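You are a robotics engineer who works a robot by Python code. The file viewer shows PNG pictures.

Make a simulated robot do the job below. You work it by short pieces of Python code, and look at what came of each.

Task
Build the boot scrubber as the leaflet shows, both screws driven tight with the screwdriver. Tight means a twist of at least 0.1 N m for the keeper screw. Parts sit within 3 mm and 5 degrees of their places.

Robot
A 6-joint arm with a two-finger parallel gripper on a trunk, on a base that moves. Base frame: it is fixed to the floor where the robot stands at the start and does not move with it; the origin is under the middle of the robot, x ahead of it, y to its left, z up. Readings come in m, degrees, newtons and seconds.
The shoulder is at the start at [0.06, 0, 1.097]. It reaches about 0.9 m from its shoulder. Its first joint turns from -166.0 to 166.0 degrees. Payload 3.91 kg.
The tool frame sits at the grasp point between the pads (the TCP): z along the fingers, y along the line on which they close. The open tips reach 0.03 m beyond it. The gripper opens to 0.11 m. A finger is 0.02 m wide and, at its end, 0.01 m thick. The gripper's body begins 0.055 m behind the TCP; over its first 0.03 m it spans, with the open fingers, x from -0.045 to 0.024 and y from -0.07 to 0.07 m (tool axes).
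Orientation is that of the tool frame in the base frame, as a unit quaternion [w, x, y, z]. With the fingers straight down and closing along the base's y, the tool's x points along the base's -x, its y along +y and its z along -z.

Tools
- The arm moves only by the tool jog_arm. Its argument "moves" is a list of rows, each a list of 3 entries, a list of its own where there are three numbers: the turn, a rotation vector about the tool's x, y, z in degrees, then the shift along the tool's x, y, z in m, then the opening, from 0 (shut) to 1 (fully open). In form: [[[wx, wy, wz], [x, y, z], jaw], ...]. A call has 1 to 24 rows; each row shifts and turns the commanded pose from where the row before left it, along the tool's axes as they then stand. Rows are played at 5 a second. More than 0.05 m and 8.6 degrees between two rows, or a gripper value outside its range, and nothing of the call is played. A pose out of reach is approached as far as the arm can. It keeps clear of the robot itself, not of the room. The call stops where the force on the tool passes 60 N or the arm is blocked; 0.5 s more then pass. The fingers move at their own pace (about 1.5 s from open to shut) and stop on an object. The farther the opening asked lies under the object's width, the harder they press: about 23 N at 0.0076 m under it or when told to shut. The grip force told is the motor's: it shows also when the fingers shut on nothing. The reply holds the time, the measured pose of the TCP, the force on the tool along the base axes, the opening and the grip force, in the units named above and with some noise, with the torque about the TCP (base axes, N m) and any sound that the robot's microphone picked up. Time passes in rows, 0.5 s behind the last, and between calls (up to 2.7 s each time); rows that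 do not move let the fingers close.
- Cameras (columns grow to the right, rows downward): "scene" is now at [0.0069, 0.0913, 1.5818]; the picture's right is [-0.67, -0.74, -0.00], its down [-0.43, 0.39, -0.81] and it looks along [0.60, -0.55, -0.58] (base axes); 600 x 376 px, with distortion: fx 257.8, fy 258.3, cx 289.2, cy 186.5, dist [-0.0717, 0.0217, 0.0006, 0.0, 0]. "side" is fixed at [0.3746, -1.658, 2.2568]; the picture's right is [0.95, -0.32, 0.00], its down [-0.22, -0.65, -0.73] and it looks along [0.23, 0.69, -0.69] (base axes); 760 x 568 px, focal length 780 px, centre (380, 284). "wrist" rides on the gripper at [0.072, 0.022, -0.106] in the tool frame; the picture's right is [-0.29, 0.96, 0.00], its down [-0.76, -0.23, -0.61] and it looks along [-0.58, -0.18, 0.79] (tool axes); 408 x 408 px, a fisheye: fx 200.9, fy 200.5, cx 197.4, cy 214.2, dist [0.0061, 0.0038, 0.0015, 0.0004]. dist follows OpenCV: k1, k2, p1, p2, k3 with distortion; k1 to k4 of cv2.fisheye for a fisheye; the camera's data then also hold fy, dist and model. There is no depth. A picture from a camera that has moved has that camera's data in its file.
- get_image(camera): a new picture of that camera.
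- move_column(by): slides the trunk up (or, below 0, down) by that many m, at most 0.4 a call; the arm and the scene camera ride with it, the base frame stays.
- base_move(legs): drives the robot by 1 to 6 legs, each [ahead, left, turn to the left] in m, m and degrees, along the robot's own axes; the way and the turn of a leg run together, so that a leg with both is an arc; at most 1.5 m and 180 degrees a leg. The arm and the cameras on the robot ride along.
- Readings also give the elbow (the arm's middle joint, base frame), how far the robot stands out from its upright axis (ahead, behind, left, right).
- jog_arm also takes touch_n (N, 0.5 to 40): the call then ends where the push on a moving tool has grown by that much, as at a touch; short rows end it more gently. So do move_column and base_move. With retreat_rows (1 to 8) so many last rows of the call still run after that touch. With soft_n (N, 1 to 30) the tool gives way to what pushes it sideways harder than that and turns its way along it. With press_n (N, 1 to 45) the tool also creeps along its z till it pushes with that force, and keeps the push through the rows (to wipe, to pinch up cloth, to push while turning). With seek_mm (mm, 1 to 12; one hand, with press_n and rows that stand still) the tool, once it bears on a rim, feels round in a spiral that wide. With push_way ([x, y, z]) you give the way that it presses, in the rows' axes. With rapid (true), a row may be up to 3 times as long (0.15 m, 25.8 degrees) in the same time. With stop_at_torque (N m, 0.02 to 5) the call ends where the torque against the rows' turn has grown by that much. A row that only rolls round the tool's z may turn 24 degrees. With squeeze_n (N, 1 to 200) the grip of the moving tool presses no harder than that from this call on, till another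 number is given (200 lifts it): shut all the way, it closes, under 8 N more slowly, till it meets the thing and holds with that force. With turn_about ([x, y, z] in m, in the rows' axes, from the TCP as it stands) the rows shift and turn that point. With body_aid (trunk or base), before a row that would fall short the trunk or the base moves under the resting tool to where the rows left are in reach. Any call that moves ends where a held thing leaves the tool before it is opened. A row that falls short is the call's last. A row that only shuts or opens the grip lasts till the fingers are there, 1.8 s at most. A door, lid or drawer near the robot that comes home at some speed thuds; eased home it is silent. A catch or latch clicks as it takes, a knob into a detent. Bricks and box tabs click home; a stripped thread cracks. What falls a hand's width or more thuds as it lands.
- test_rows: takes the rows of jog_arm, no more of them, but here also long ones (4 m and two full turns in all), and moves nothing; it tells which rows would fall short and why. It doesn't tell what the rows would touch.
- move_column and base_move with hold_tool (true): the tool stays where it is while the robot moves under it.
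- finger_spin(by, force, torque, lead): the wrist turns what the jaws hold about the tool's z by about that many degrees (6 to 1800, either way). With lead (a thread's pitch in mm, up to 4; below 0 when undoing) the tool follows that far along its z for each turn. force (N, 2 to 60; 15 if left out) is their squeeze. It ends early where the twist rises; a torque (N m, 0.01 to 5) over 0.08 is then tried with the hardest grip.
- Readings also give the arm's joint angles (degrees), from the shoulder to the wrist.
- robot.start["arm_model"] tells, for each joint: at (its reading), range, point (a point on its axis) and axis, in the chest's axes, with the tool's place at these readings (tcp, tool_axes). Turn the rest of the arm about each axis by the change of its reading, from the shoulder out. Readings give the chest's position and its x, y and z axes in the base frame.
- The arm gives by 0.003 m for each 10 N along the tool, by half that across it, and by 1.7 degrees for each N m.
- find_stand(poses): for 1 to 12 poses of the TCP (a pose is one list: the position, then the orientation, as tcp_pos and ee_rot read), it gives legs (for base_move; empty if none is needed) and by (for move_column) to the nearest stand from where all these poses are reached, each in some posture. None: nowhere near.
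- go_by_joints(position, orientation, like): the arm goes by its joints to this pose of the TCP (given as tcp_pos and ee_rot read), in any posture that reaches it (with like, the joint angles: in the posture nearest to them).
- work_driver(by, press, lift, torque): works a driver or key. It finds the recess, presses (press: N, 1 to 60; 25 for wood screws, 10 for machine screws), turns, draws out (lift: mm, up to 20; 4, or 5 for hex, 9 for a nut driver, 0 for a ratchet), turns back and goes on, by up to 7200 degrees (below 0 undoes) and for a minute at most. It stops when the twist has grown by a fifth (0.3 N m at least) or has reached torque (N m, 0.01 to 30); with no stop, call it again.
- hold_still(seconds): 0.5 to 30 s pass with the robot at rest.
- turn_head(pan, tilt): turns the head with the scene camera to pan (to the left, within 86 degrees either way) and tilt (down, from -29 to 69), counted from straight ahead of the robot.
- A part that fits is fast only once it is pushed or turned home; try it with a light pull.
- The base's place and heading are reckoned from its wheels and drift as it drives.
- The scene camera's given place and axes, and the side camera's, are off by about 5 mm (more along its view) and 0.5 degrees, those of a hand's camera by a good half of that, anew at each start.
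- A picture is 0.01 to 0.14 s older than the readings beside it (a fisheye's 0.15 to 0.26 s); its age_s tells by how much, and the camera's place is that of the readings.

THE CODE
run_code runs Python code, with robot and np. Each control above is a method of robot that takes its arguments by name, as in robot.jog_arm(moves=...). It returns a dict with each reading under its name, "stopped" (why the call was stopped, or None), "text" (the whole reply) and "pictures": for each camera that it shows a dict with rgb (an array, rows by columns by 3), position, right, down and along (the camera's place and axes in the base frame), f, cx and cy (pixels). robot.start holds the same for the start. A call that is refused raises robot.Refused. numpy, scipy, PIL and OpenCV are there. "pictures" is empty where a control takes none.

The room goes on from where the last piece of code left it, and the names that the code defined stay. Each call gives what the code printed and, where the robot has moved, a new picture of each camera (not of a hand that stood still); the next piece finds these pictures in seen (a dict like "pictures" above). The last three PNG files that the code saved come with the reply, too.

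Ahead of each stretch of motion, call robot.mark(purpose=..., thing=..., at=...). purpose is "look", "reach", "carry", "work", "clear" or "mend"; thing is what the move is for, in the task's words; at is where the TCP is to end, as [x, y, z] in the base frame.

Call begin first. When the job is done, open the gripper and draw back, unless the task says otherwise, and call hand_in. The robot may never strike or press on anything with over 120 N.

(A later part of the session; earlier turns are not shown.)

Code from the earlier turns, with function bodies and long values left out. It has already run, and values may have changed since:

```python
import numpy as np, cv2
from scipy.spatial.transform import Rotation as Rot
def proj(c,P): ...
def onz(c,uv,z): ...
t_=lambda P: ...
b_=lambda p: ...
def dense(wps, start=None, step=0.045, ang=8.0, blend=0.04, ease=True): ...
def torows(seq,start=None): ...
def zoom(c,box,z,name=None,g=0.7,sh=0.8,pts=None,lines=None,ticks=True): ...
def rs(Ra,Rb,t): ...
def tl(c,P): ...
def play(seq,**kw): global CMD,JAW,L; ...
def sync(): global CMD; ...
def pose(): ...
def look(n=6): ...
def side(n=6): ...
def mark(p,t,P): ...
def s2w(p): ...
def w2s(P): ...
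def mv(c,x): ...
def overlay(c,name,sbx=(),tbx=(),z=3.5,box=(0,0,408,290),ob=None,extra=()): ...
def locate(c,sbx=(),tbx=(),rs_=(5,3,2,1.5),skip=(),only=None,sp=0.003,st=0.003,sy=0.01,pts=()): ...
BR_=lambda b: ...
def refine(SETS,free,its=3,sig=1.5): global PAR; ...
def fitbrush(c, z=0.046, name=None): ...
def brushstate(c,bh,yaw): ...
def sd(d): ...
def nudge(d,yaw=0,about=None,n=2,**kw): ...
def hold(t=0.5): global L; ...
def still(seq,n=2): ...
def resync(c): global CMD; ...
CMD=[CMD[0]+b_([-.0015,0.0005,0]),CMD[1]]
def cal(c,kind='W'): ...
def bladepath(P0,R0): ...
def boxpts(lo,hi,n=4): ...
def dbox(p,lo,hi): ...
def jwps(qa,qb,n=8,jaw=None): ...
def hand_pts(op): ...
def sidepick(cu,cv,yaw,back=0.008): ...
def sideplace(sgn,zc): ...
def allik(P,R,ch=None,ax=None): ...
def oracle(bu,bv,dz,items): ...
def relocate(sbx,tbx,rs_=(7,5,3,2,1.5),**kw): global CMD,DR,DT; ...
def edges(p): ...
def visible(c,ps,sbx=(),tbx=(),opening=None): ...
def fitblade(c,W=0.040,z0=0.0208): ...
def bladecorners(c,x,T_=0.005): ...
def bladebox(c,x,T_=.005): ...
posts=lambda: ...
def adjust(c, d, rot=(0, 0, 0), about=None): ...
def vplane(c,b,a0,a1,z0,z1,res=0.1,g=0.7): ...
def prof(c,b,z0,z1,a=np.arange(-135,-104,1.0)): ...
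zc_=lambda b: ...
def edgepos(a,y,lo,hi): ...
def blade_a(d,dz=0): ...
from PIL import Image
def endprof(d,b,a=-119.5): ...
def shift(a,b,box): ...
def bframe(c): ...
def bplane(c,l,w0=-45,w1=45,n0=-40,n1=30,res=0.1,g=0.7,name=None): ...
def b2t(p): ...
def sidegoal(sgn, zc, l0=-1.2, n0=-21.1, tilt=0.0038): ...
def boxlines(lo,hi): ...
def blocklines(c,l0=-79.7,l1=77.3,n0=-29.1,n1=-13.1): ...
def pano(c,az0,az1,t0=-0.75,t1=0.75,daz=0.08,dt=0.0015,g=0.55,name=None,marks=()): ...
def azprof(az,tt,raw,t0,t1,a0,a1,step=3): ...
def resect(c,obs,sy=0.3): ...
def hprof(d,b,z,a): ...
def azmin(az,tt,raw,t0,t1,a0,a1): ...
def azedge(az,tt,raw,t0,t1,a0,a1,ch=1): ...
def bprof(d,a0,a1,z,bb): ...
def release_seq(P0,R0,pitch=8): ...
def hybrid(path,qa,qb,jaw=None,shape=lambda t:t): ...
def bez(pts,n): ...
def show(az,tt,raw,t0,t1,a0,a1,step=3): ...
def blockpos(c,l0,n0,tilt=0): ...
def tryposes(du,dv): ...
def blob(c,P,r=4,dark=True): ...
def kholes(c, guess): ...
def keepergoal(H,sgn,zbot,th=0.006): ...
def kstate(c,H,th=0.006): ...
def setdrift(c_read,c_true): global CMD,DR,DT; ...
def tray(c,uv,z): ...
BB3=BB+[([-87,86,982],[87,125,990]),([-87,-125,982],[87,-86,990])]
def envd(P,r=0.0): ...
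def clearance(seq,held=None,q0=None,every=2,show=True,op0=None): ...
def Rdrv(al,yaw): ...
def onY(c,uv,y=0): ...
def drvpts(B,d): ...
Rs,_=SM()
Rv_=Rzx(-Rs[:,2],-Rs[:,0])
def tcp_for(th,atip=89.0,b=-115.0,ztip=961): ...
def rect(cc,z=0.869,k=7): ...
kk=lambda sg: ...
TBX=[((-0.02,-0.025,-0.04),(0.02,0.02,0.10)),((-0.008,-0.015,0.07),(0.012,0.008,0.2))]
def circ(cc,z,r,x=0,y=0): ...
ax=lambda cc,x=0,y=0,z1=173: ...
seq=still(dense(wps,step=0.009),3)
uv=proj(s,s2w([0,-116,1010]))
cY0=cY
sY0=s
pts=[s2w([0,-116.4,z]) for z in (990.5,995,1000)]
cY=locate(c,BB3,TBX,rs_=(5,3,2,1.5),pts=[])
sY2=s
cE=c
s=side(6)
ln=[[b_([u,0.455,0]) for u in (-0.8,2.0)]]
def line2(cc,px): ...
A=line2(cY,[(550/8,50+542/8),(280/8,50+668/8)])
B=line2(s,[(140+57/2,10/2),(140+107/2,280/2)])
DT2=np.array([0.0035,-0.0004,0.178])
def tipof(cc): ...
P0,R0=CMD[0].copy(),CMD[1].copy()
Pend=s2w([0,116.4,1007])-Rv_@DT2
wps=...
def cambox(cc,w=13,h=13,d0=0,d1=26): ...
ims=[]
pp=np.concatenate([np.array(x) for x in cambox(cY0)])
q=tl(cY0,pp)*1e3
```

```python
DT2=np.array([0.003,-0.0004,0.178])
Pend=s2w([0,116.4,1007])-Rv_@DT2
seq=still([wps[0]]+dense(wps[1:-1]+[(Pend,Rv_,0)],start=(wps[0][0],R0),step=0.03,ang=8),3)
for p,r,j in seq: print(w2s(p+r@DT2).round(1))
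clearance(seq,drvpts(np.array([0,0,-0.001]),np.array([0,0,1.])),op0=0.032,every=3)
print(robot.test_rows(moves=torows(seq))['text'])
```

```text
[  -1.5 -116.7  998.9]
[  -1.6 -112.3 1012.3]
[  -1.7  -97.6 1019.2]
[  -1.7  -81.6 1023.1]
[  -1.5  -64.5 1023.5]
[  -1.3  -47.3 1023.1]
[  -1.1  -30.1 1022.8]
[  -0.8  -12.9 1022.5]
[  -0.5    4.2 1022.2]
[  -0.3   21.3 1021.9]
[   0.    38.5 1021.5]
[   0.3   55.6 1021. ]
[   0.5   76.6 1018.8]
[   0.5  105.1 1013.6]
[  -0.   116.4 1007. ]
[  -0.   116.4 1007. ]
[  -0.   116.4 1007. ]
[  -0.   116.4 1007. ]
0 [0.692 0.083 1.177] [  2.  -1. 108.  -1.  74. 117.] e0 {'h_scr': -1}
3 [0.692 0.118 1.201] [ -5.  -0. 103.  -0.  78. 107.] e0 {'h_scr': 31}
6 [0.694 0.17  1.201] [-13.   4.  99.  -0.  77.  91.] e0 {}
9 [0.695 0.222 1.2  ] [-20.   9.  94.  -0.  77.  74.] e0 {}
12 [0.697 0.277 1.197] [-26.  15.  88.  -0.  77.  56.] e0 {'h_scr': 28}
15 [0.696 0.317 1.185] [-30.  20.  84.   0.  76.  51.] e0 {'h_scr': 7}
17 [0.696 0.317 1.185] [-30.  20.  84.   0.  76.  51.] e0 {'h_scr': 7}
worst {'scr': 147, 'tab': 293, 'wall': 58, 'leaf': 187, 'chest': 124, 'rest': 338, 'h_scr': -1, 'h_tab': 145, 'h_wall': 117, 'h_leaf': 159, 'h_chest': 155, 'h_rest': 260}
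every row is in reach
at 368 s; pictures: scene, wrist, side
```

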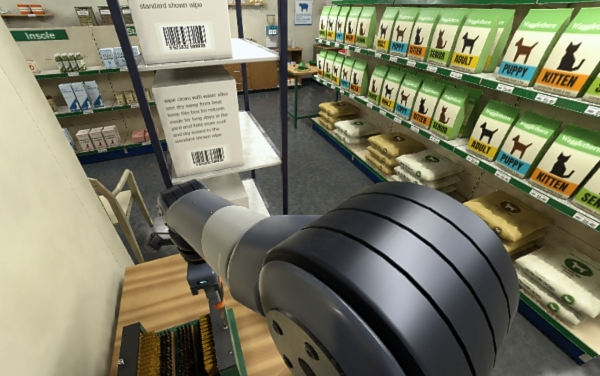

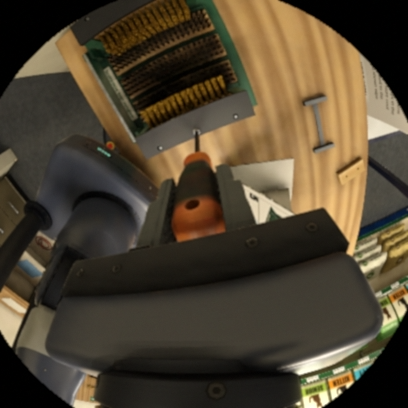

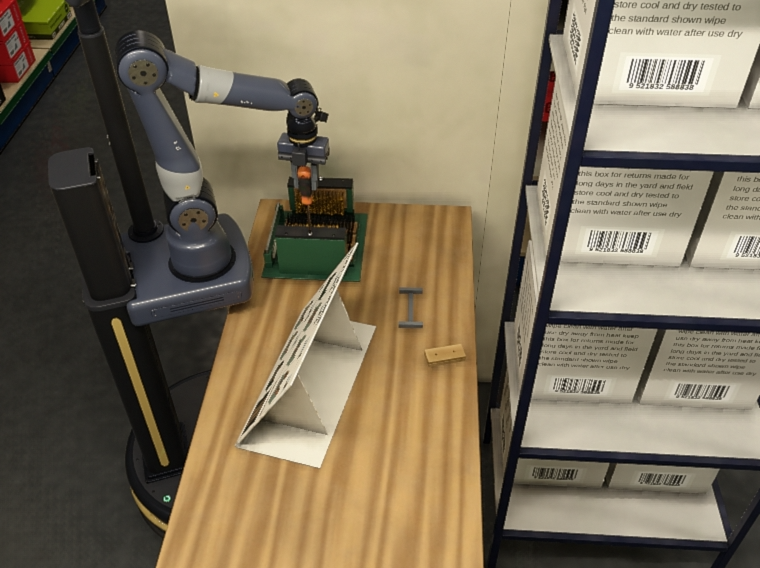

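```python
seq=[(P0-R0[:,2]*0.003,R0,0),(P0-R0[:,2]*0.010,R0,0)]+seq[1:]
mark('carry','screwdriver: tip over the left screw',Pend)
play(seq)
c=look(12); s=side(12)
cY=locate(c,BB3,TBX,rs_=(5,3,2,1.5))
print('tcp',w2s(cY['P']).round(1),'z axis',(Rs.T@cY['R'][:,2]*57.3).round(2),'tip',w2s(tipof(cY)).round(1))
ptsL=[s2w([0,116.4,z]) for z in (990.5,995,1000)]
zoom(cY,(177,112,217,162),20,'w.png',pts=[tipof(cY)]+ptsL)
uvL=proj(s,s2w([0,116,1010]))
zoom(s,(uvL[0]-18,uvL[1]-30,uvL[0]+18,uvL[1]+14),20,'s.png',pts=[tipof(cY)]+ptsL,sh=0.4)
Image.fromarray(np.concatenate([zoom(x,(uv[0]-12,uv[1]-12,uv[0]+12,uv[1]+16),16,None,pts=pts,sh=0.4).img for x in (sY0,sY2,s)],1)).save('h.png')
```

```text
t 372.3 tcp(T) [0.695  0.3188 1.1852] err mm [-1.5  1.5  0.2] deg [-0.23 -0.04 -0.04] F(T) [-0.2 -0.5 -0.4] Tq [ 0.03 -0.04  0.03] open 0.0317 22.0 q [-29.8, 20.0, 0.0, 83.7, -0.1, 76.3, 51.6] chest z 1.1464
   mean F(T) [-0.22  0.09 -0.91]
tool shift mm [ 0.86 -1.03  1.08] rot [-0.03  0.02 -0.34] n 93 med px 0.18
tcp [   5.3  116.8 1184.7] z axis [ -0.13  -0.19 -57.3 ] tip [   1.9  115.8 1006.7]
at 372 s; pictures: scene, wrist, side, w.png, s.png, h.png
```

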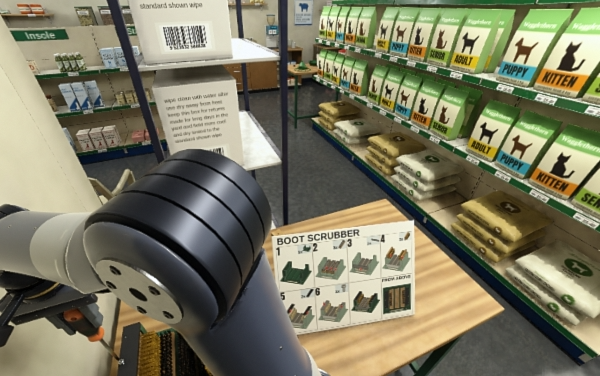

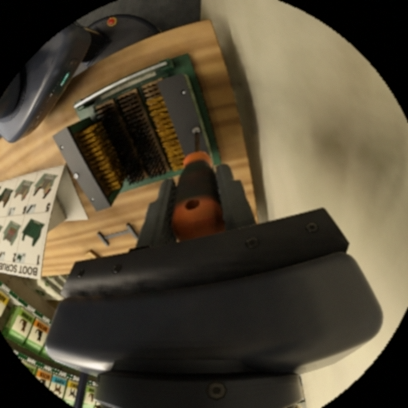

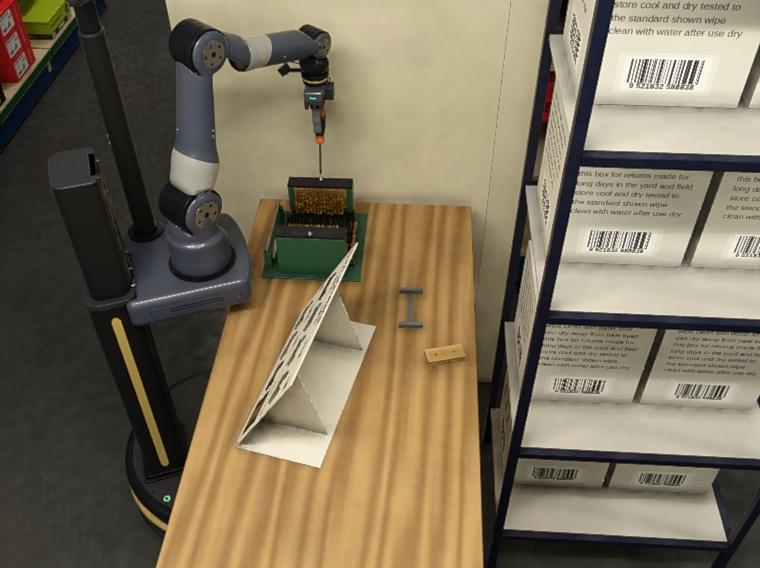

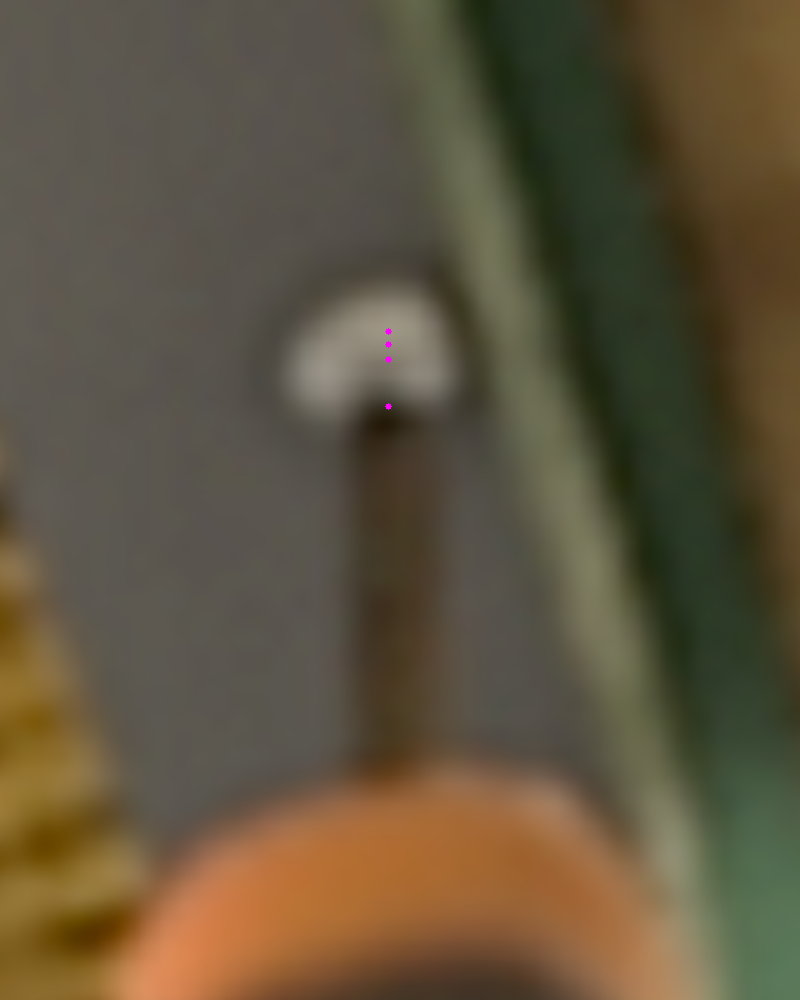

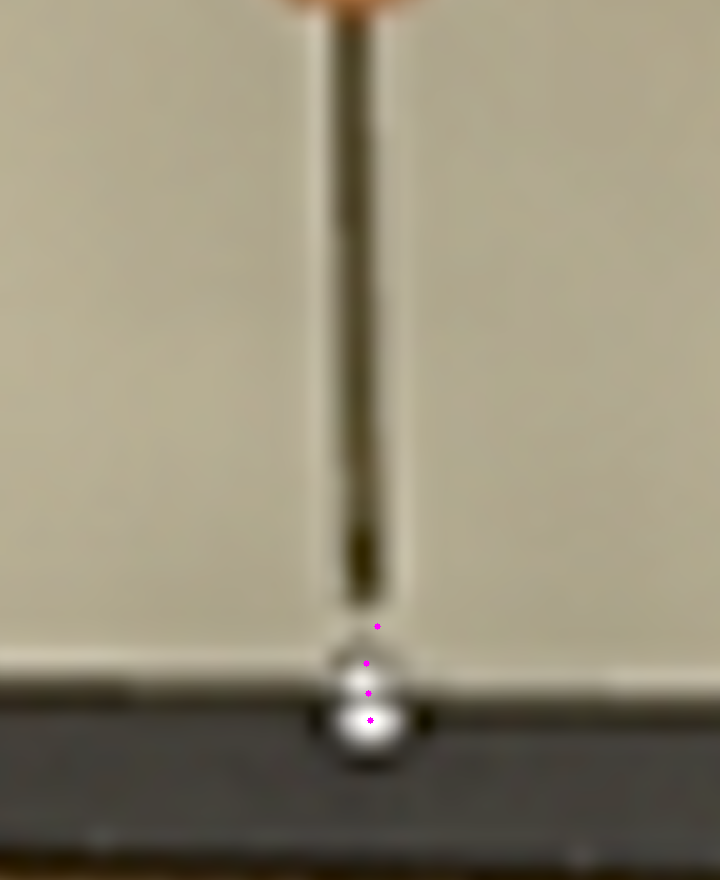

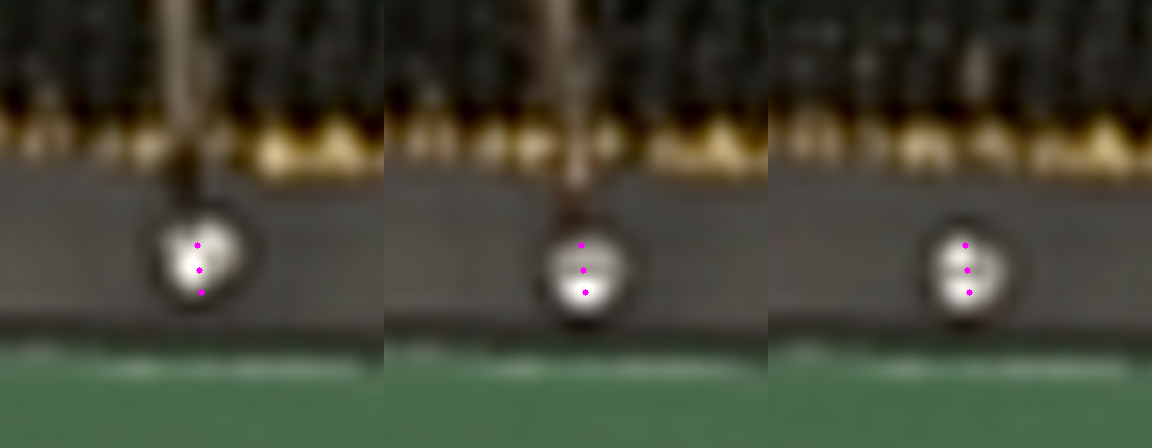

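```python
cL0=cY; sL0=s
P1=CMD[0]+sd([-0.3,-0.6,-3])
play([(P1,CMD[1],0)])
mark('work','left keeper screw: drive it tight with the screwdriver',s2w([3,116.4,1169]))
L=robot.work_driver(by=3600,press=20,lift=4,torque=0.2)
sync(); print(L['text']); print(L['stopped'])
c=look(10); s=side(10)
zoom(c,(167,107,227,172),14,'w.png')
Image.fromarray(np.concatenate([zoom(x,(uvL[0]-14,uvL[1]-30,uvL[0]+14,uvL[1]+14),18,None,pts=ptsL,sh=0.4).img for x in (sL0,s)],1)).save('s.png')
```

```text
t 373.0 tcp(T) [0.6947 0.3174 1.1811] err mm [-1.5  0.7 -0.9] deg [-0.23 -0.04 -0.04] F(T) [ 1.2 -0.3  0.6] Tq [-0.02 -0.02  0.01] open 0.0316 22.3 q [-29.9, 20.0, 0.0, 84.2, -0.1, 75.7, 51.6] chest z 1.1464
time_s: 426.6
tcp_pos: [0.7543, 0.0357, 1.1798]
ee_rot: [0.009, 0.733, 0.68, -0.008]
contact_force: [-0.4, 0.0, -1.4]
wrist_torque: [0.02, 0.02, 0.01]
opening: 0.0316
gripper_force: 22.2
joint angles: [-30.6, 20.0, 0.0, 84.9, -1.2, 75.8, 125.0]
elbow: [0.4813, -0.1189, 1.4999]
trunk travel left (down, up): [-0.587, 0.003]
robot x, y, heading: [0.3356, -0.1699, -0.2]
stands out: [0.474, 0.296, 0.307, 0.296]
chest position: [0.3387, -0.1692, 1.1464]
chest axes: [[1.0, -0.0027, -0.0004], [0.0027, 1.0, -0.0009], [0.0004, 0.0009, 1.0]]
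head pan, tilt: [-42.4, 35.7]
turned: 526.0
None
at 427 s; pictures: scene, wrist, side, w.png, s.png
```

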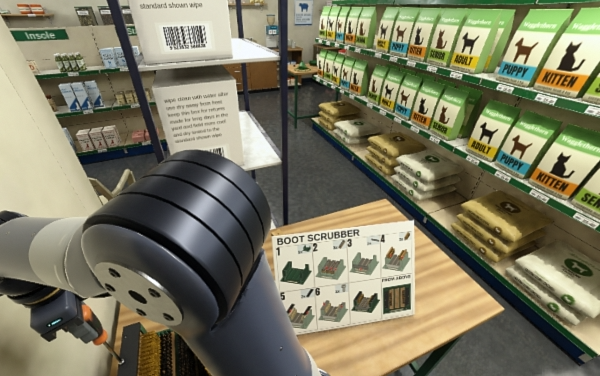

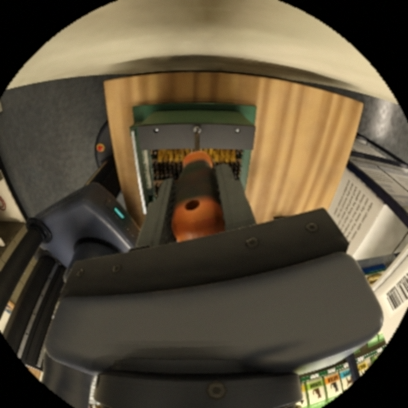

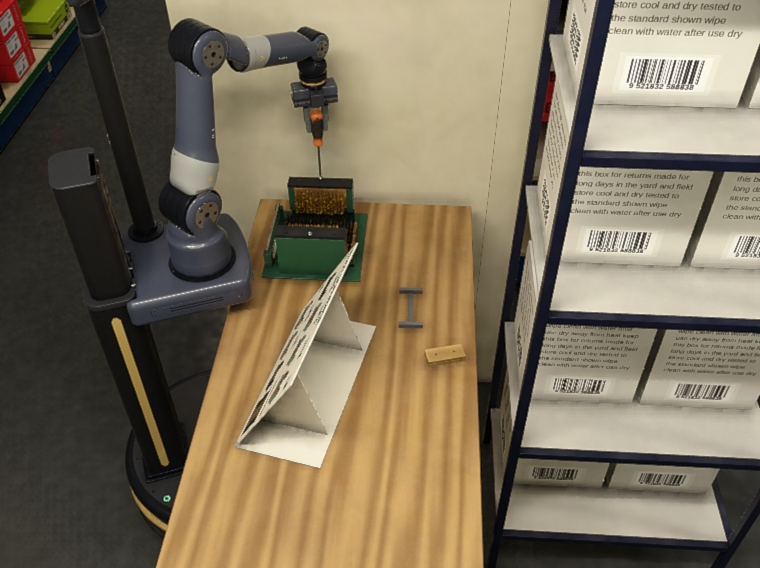

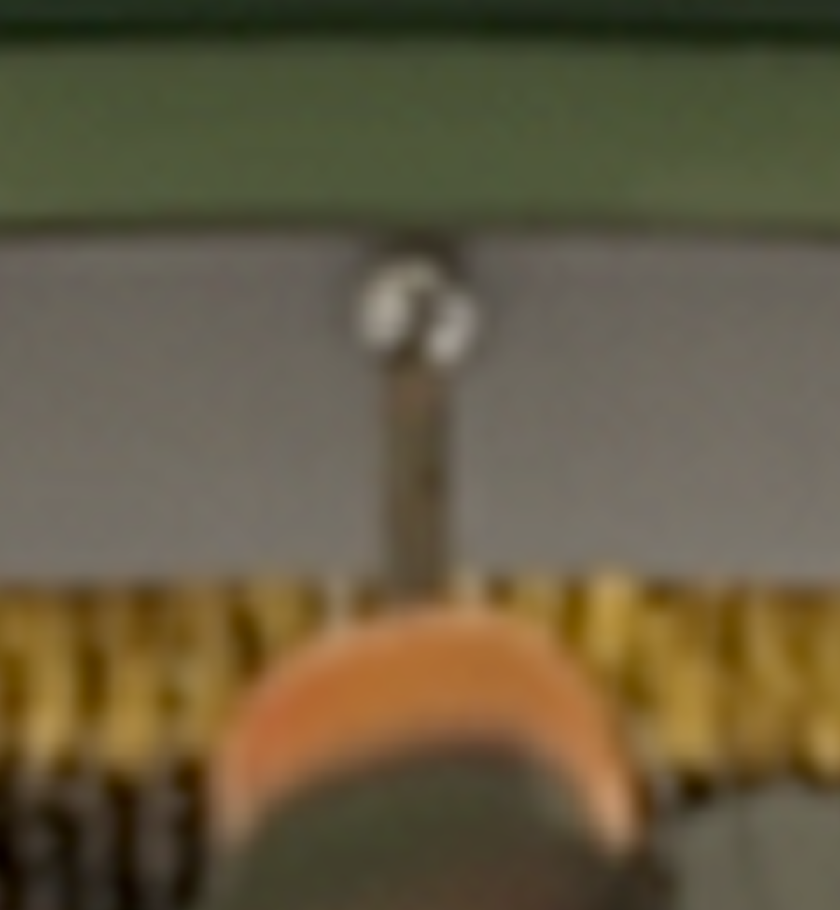

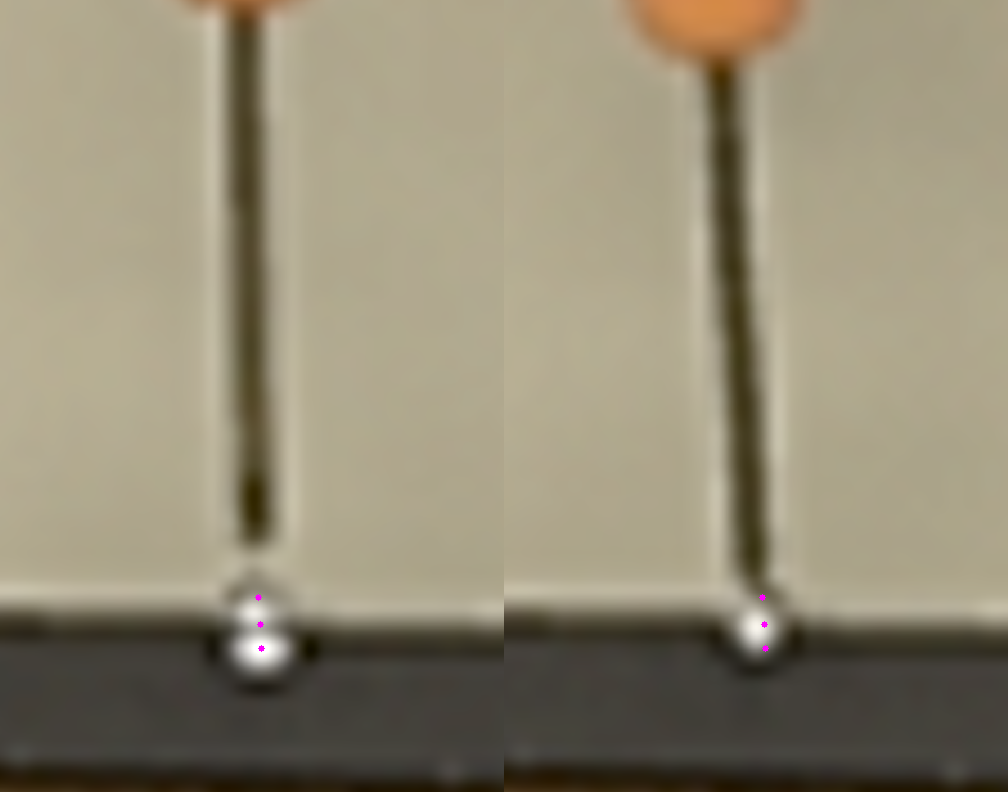

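```python
cY=locate(c,BB3,TBX,rs_=(5,3,2,1.5))
print('tcp',w2s(cY['P']).round(1),'z axis',(Rs.T@cY['R'][:,2]*57.3).round(2),'tip',w2s(tipof(cY)).round(1),'cam',t_(cY['position']))
print('read tcp',w2s(c['P']).round(1),'z axis',(Rs.T@c['R'][:,2]*57.3).round(2),'tip',w2s(tipof(c)).round(1))
ln=[[b_([u,v,0]) for u in np.linspace(-0.5,2.5,8)] for v in (0.42,0.46)]
zoom(cY,(0,40,408,140),2.6,'w.png',lines=ln)
zoom(cY,(177,112,217,162),20,'h.png',pts=[tipof(cY)]+ptsL)
```

```text
tool shift mm [-2.13 -0.16 -2.05] rot [ 0.12  0.03 -0.27] n 52 med px 0.28
tcp [  -1.   111.7 1175.2] z axis [  0.34  -1.09 -57.29] tip [ -1.2 111.1 997.2] cam [0.6904 0.3889 1.2821]
read tcp [   1.2  111.9 1177.2] z axis [  0.38  -1.21 -57.29] tip [  1.1 110.9 999.2]
at 427 s; pictures: w.png, h.png
```

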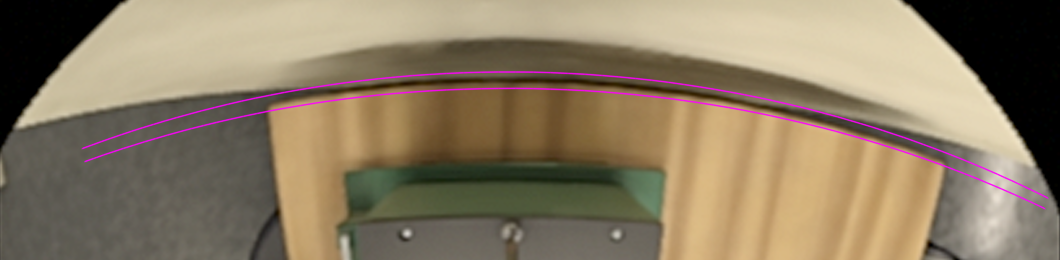

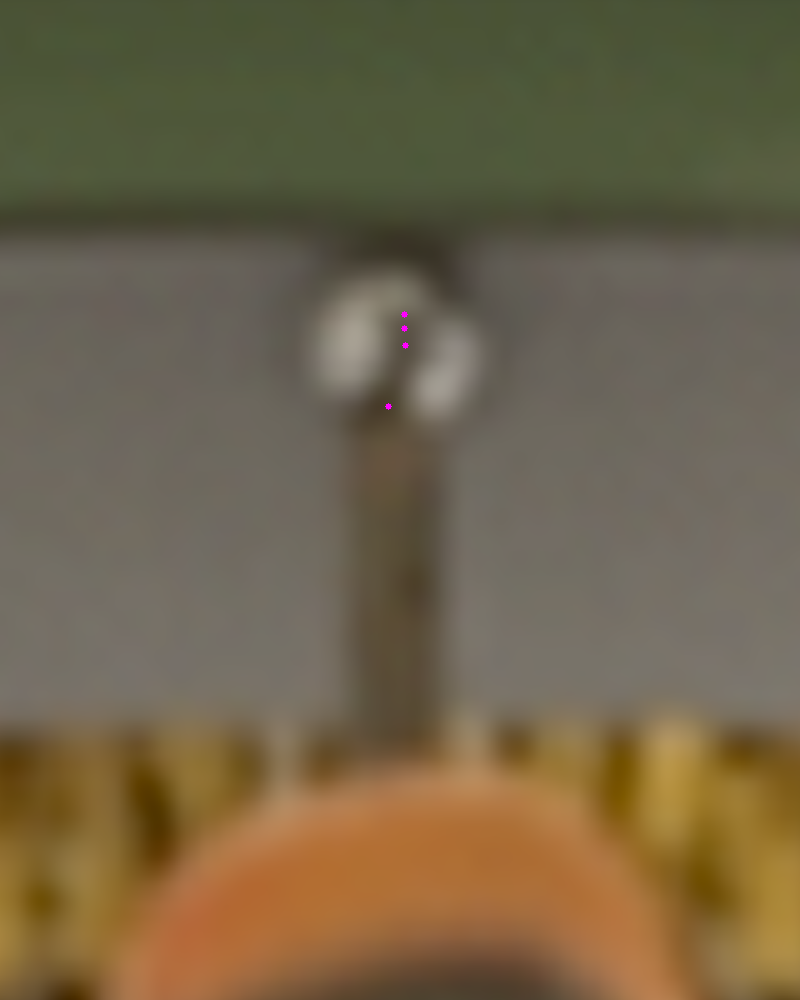

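```python
sL1=s
L=robot.work_driver(by=3600,press=20,lift=4,torque=0.2)
sync(); print(L['text']); print(L['stopped'])
c=look(10); s=side(10)
zoom(c,(177,112,217,162),20,'w.png')
print('read tcp',w2s(c['P']).round(1),'z axis',(Rs.T@c['R'][:,2]*57.3).round(2),'tip',w2s(tipof(c)).round(1))
Image.fromarray(np.concatenate([zoom(x,(uvL[0]-10,uvL[1]-30,uvL[0]+10,uvL[1]+14),18,None,pts=ptsL,sh=0.4).img for x in (sL0,sL1,s)],1)).save('s.png')
```

```text
time_s: 478.0
tcp_pos: [0.755, 0.0356, 1.1752]
ee_rot: [0.015, 0.602, 0.798, -0.013]
contact_force: [-0.4, 0.1, -2.0]
wrist_torque: [-0.01, -0.02, -0.02]
opening: 0.0315
gripper_force: 22.0
joint angles: [-31.1, 20.3, 0.0, 85.0, -2.2, 75.4, 105.6]
elbow: [0.4798, -0.1197, 1.4994]
trunk travel left (down, up): [-0.587, 0.003]
robot x, y, heading: [0.3356, -0.1699, -0.2]
stands out: [0.477, 0.296, 0.313, 0.296]
chest position: [0.3387, -0.1692, 1.1464]
chest axes: [[1.0, -0.0027, -0.0005], [0.0027, 1.0, -0.0009], [0.0005, 0.0009, 1.0]]
head pan, tilt: [-42.4, 35.7]
turned: 913.0
None
read tcp [   1.1  114.  1175.3] z axis [  1.2   -1.74 -57.26] tip [  2.7 110.7 997.4]
at 478 s; pictures: scene, wrist, side, w.png, s.png
```

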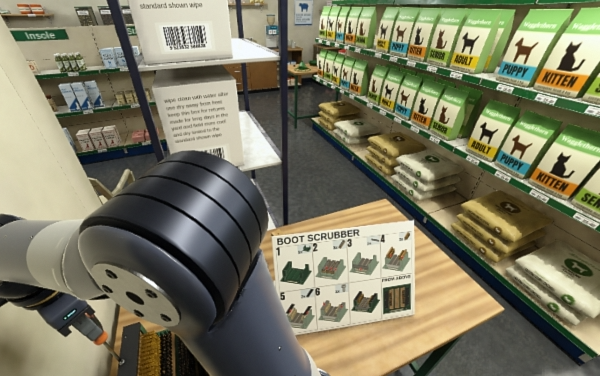

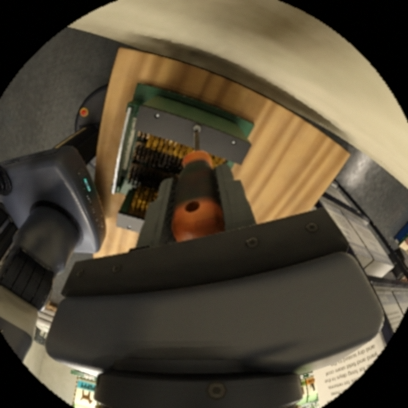

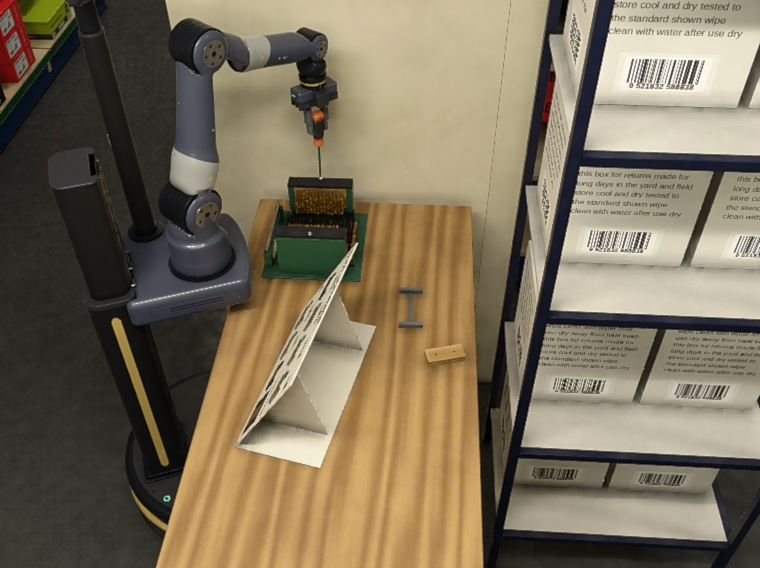

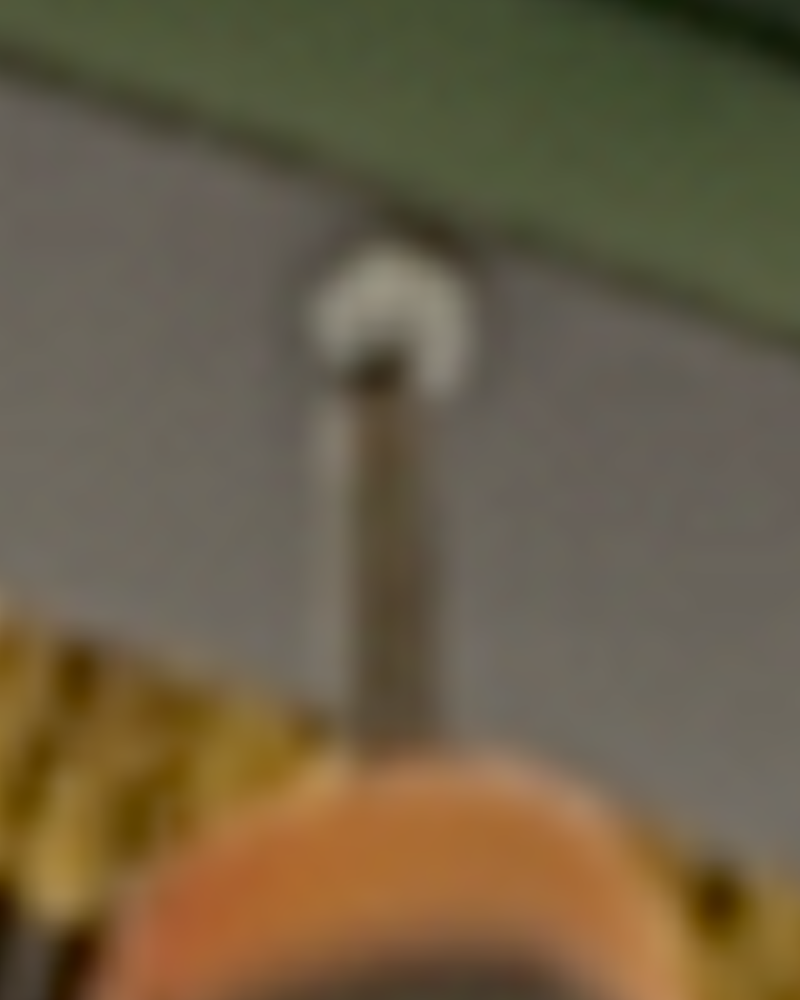

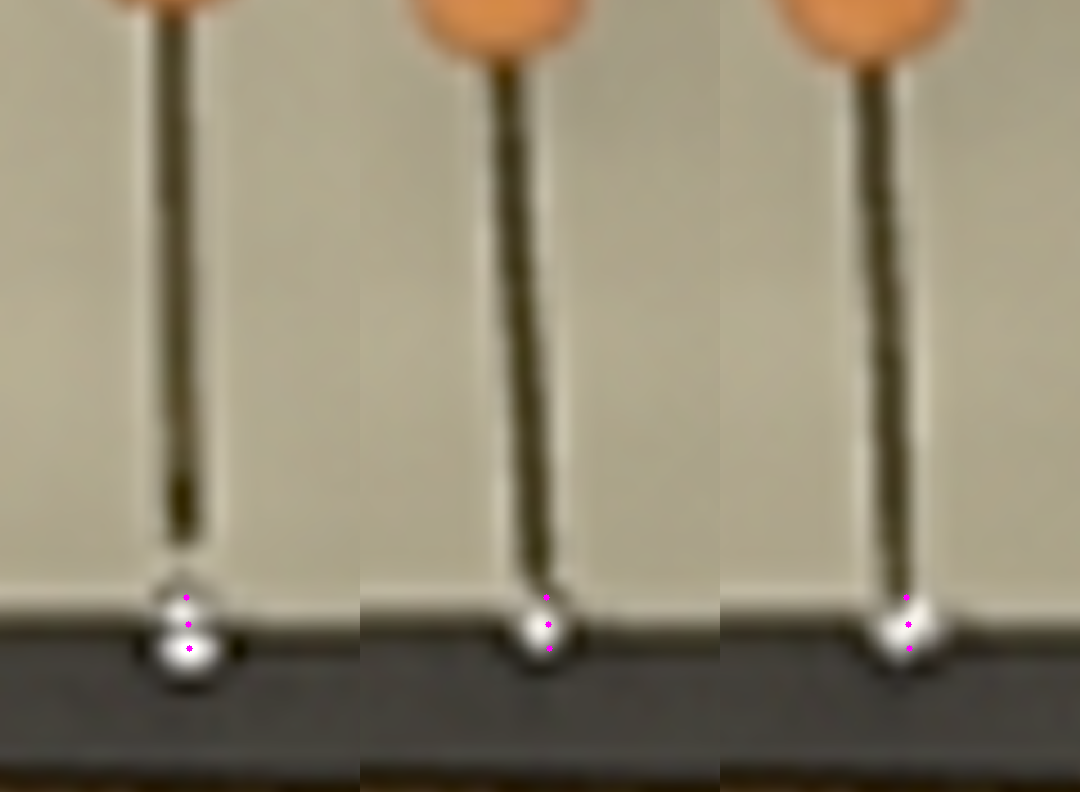

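```python
cL2=c; sL2=s
DT2=np.array([0.0065,-0.0003,0.177])
sync(); cc={'P':CMD[0],'R':CMD[1]}
P1,R1=adjust(cc,[0,0,0.5],rot=(1.7,1.15,0),about=tipof(cc))
play(still(dense([(P1,R1,0)],step=0.004),3))
c=look(10); s=side(10)
print('read tcp',w2s(c['P']).round(1),'z axis',(Rs.T@c['R'][:,2]*57.3).round(2),'tip',w2s(tipof(c)).round(1),'before',w2s(tipof(cL2)).round(1))
Image.fromarray(np.concatenate([zoom(x,(185,118,209,158),20,None,pts=[tipof(x)]).img for x in (cL2,c)],1)).save('w.png')
Image.fromarray(np.concatenate([zoom(x,(uvL[0]-10,uvL[1]-30,uvL[0]+10,uvL[1]+14),18,None,pts=ptsL,sh=0.4).img for x in (sL2,s)],1)).save('s.png')
```

```text
t 479.4 tcp(T) [0.6961 0.3113 1.1747] err mm [-0.5  1.1 -0.9] deg [-0.23 -0.12 -0.  ] F(T) [ 0.3 -0.3 -0.6] Tq [ 0.01  0.03 -0.01] open 0.0315 21.7 q [-29.4, 19.8, 0.0, 85.8, -0.4, 74.5, 103.5] chest z 1.1464
   mean F(T) [-0.05 -0.05 -0.64]
read tcp [   4.7  110.1 1174. ] z axis [  0.18  -0.28 -57.3 ] tip [  1.  114.2 997. ] before [  0.6 113.5 998.2]
at 479 s; pictures: scene, wrist, side, w.png, s.png
```

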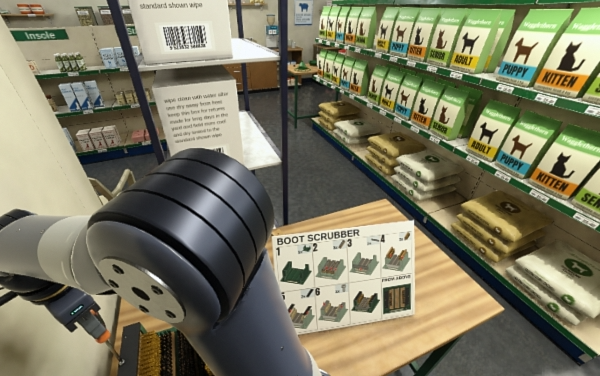

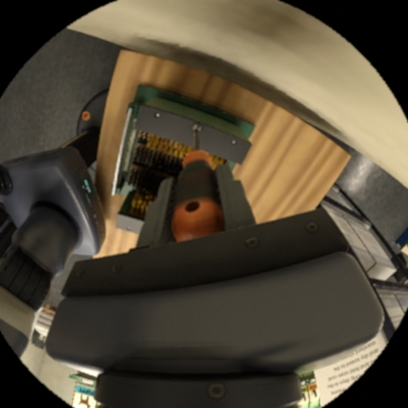

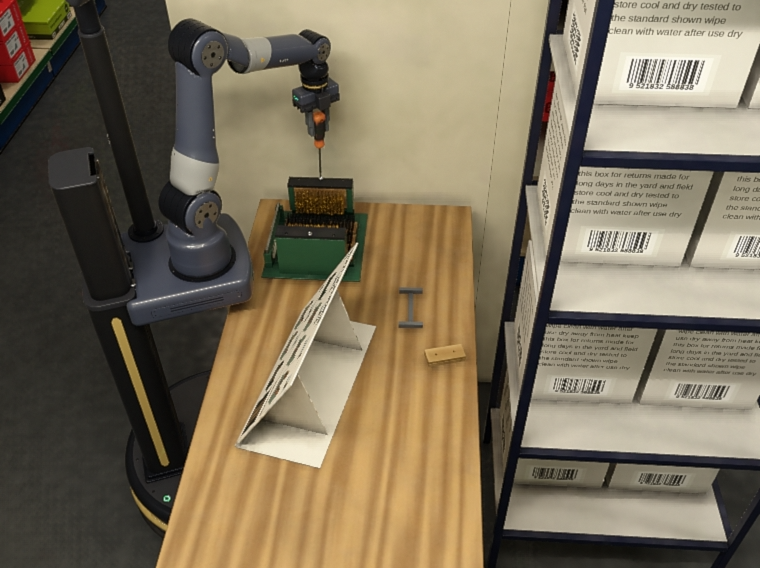

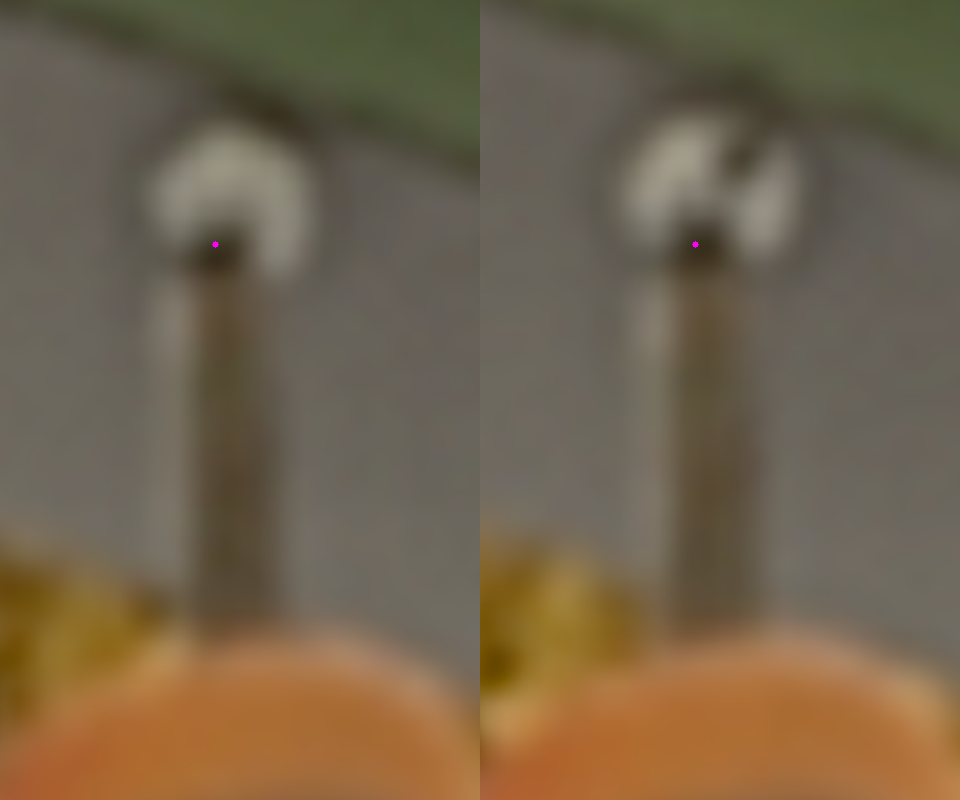

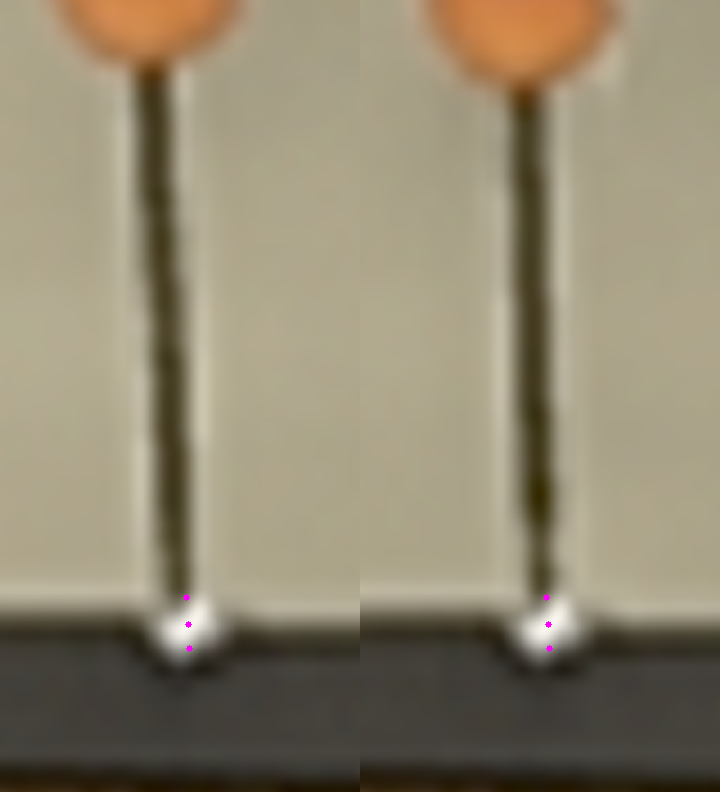

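```python
P1=CMD[0]+CMD[1]@np.array([0.0019,0.0009,-0.002])
play(still([(P1,CMD[1],0)],1))
c=look(8); cL3=c
L=robot.work_driver(by=3600,press=20,lift=4,torque=0.2)
sync(); print(L['text']); print(L['stopped'])
c=look(10); s=side(10)
print('read tcp',w2s(c['P']).round(1),'z axis',(Rs.T@c['R'][:,2]*57.3).round(2),'tip',w2s(tipof(c)).round(1))
Image.fromarray(np.concatenate([zoom(x,(185,118,209,158),20,None,pts=[tipof(x)]).img for x in (cL3,c)],1)).save('w.png')
Image.fromarray(np.concatenate([zoom(x,(uvL[0]-10,uvL[1]-30,uvL[0]+10,uvL[1]+14),18,None,pts=ptsL,sh=0.4).img for x in (sL2,s)],1)).save('s.png')
```

```text
t 480.6 tcp(T) [0.6956 0.3131 1.1774] err mm [-0.5  0.9 -0.2] deg [-0.23 -0.12 -0.  ] F(T) [ 0.  -0.3 -0.6] Tq [0.02 0.04 0.02] open 0.0315 22.1 q [-29.5, 19.8, 0.0, 85.4, -0.4, 74.9, 103.6] chest z 1.1464
time_s: 519.4
tcp_pos: [0.7565, 0.0365, 1.1674]
ee_rot: [0.018, -0.538, 0.843, 0.013]
contact_force: [0.1, -0.2, 1.1]
wrist_torque: [0.0, 0.12, 0.03]
opening: 0.0315
gripper_force: 22.4
joint angles: [-29.1, 19.7, 0.0, 87.1, 1.7, 71.3, -36.7]
elbow: [0.4792, -0.1233, 1.4964]
trunk travel left (down, up): [-0.587, 0.003]
robot x, y, heading: [0.3357, -0.1699, -0.2]
stands out: [0.48, 0.296, 0.296, 0.296]
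chest position: [0.3387, -0.1693, 1.1461]
chest axes: [[1.0, -0.0027, -0.0004], [0.0027, 1.0, -0.0008], [0.0004, 0.0008, 1.0]]
head pan, tilt: [-42.4, 35.7]
turned: 370.0
stopped: the twist has grown
the twist has grown
read tcp [   0.5  118.8 1166.5] z axis [  0.04   2.29 -57.26] tip [  0.6 119.4 989.4]
at 519 s; pictures: scene, wrist, side, w.png, s.png
```

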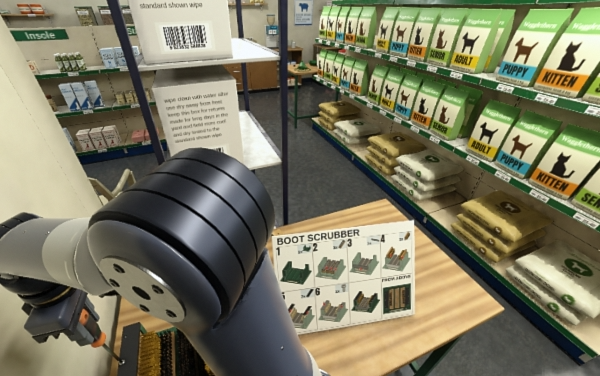

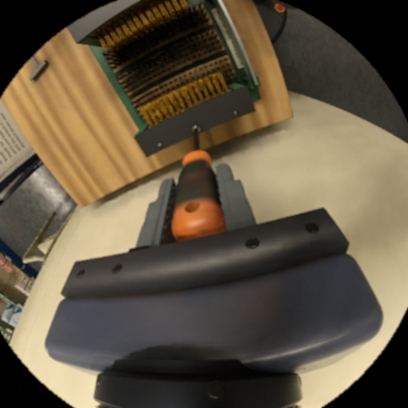

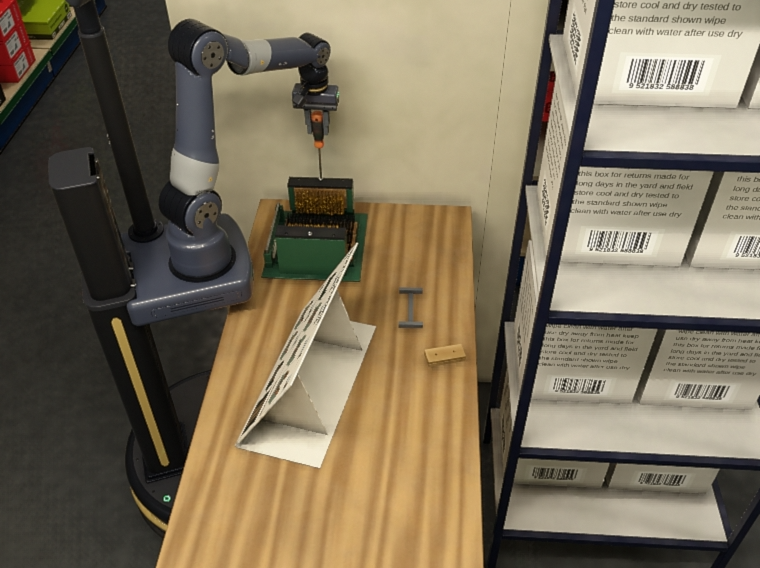

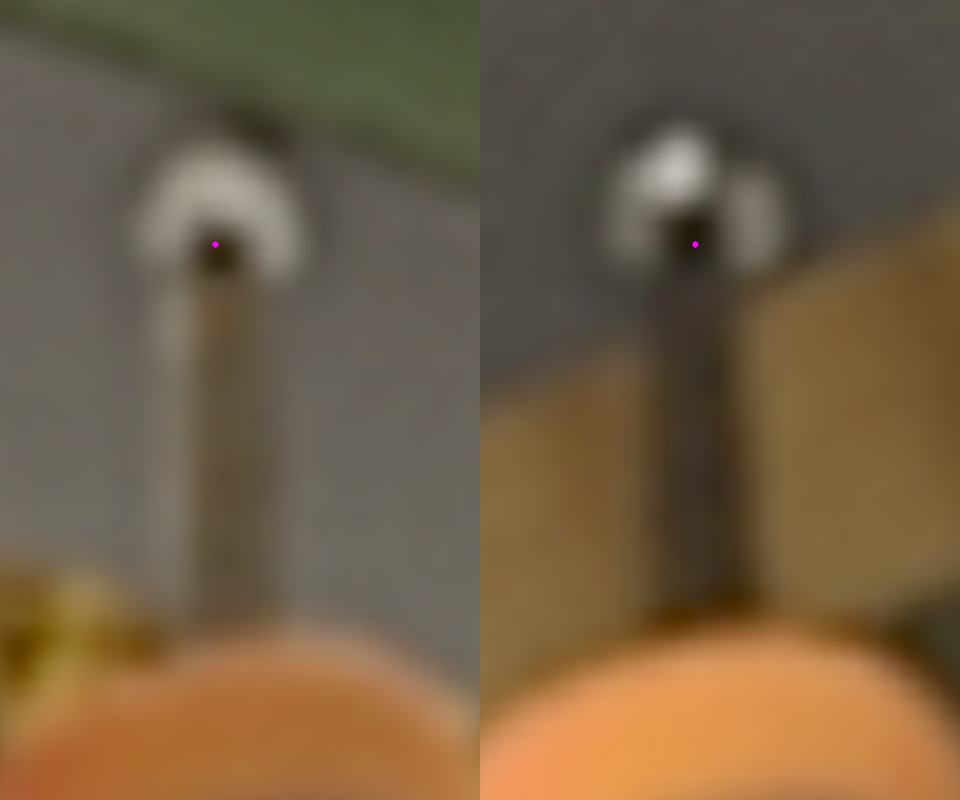

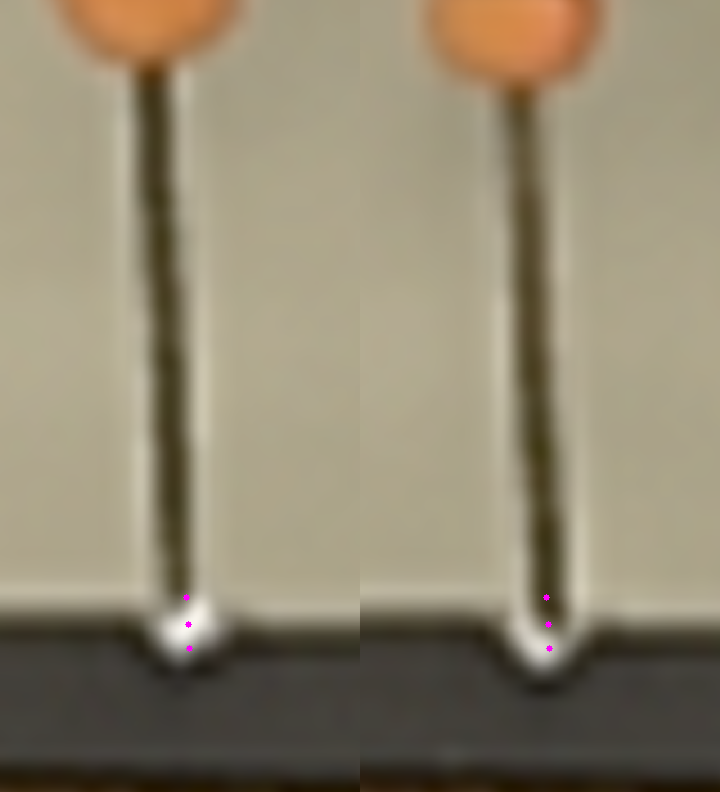

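```python
mark('work','left keeper screw: check that it holds 0.1 N m',CMD[0])
Pb,Rb=pose()
rows=[[[0,0,0],[0,0,0],0]]*4+[[[0,0,1.2],[0,0,0],0]]*18
L=robot.jog_arm(moves=rows,press_n=16,stop_at_torque=0.16,turn_about=[0.008,0,0.177])
sync(); print(L['text'])
Pa,Ra=pose(); print('turned',np.degrees(Rot.from_matrix(Rb.T@Ra).as_rotvec()).round(2),'dz',(Pa-Pb)*1e3)
c=look(10)
zoom(c,(177,112,217,162),20,'w.png')
```

```text
time_s: 522.6
tcp_pos: [0.7596, 0.0377, 1.1684]
ee_rot: [0.012, -0.485, 0.874, 0.013]
contact_force: [-1.1, 0.8, 1.3]
wrist_torque: [-0.01, 0.13, 0.06]
opening: 0.0315
gripper_force: 21.9
joint angles: [-29.1, 20.3, 0.0, 86.4, 1.7, 71.9, -29.5]
elbow: [0.4856, -0.125, 1.4975]
joints allow a turn about the tool's z of: [200.0, -140.0]
trunk travel left (down, up): [-0.587, 0.003]
robot x, y, heading: [0.3357, -0.1699, -0.2]
stands out: [0.481, 0.296, 0.296, 0.296]
chest position: [0.3386, -0.1692, 1.1462]
chest axes: [[1.0, -0.0027, -0.0004], [0.0027, 1.0, -0.0009], [0.0004, 0.0009, 1.0]]
head pan, tilt: [-42.4, 35.7]
stopped in row 12: the torque grew by the amount asked; the commanded pose is now the measured one
turned [-0.21  0.56  7.04] dz [3.1051 1.1868 1.    ]
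at 523 s; pictures: scene, wrist, side, w.png
```

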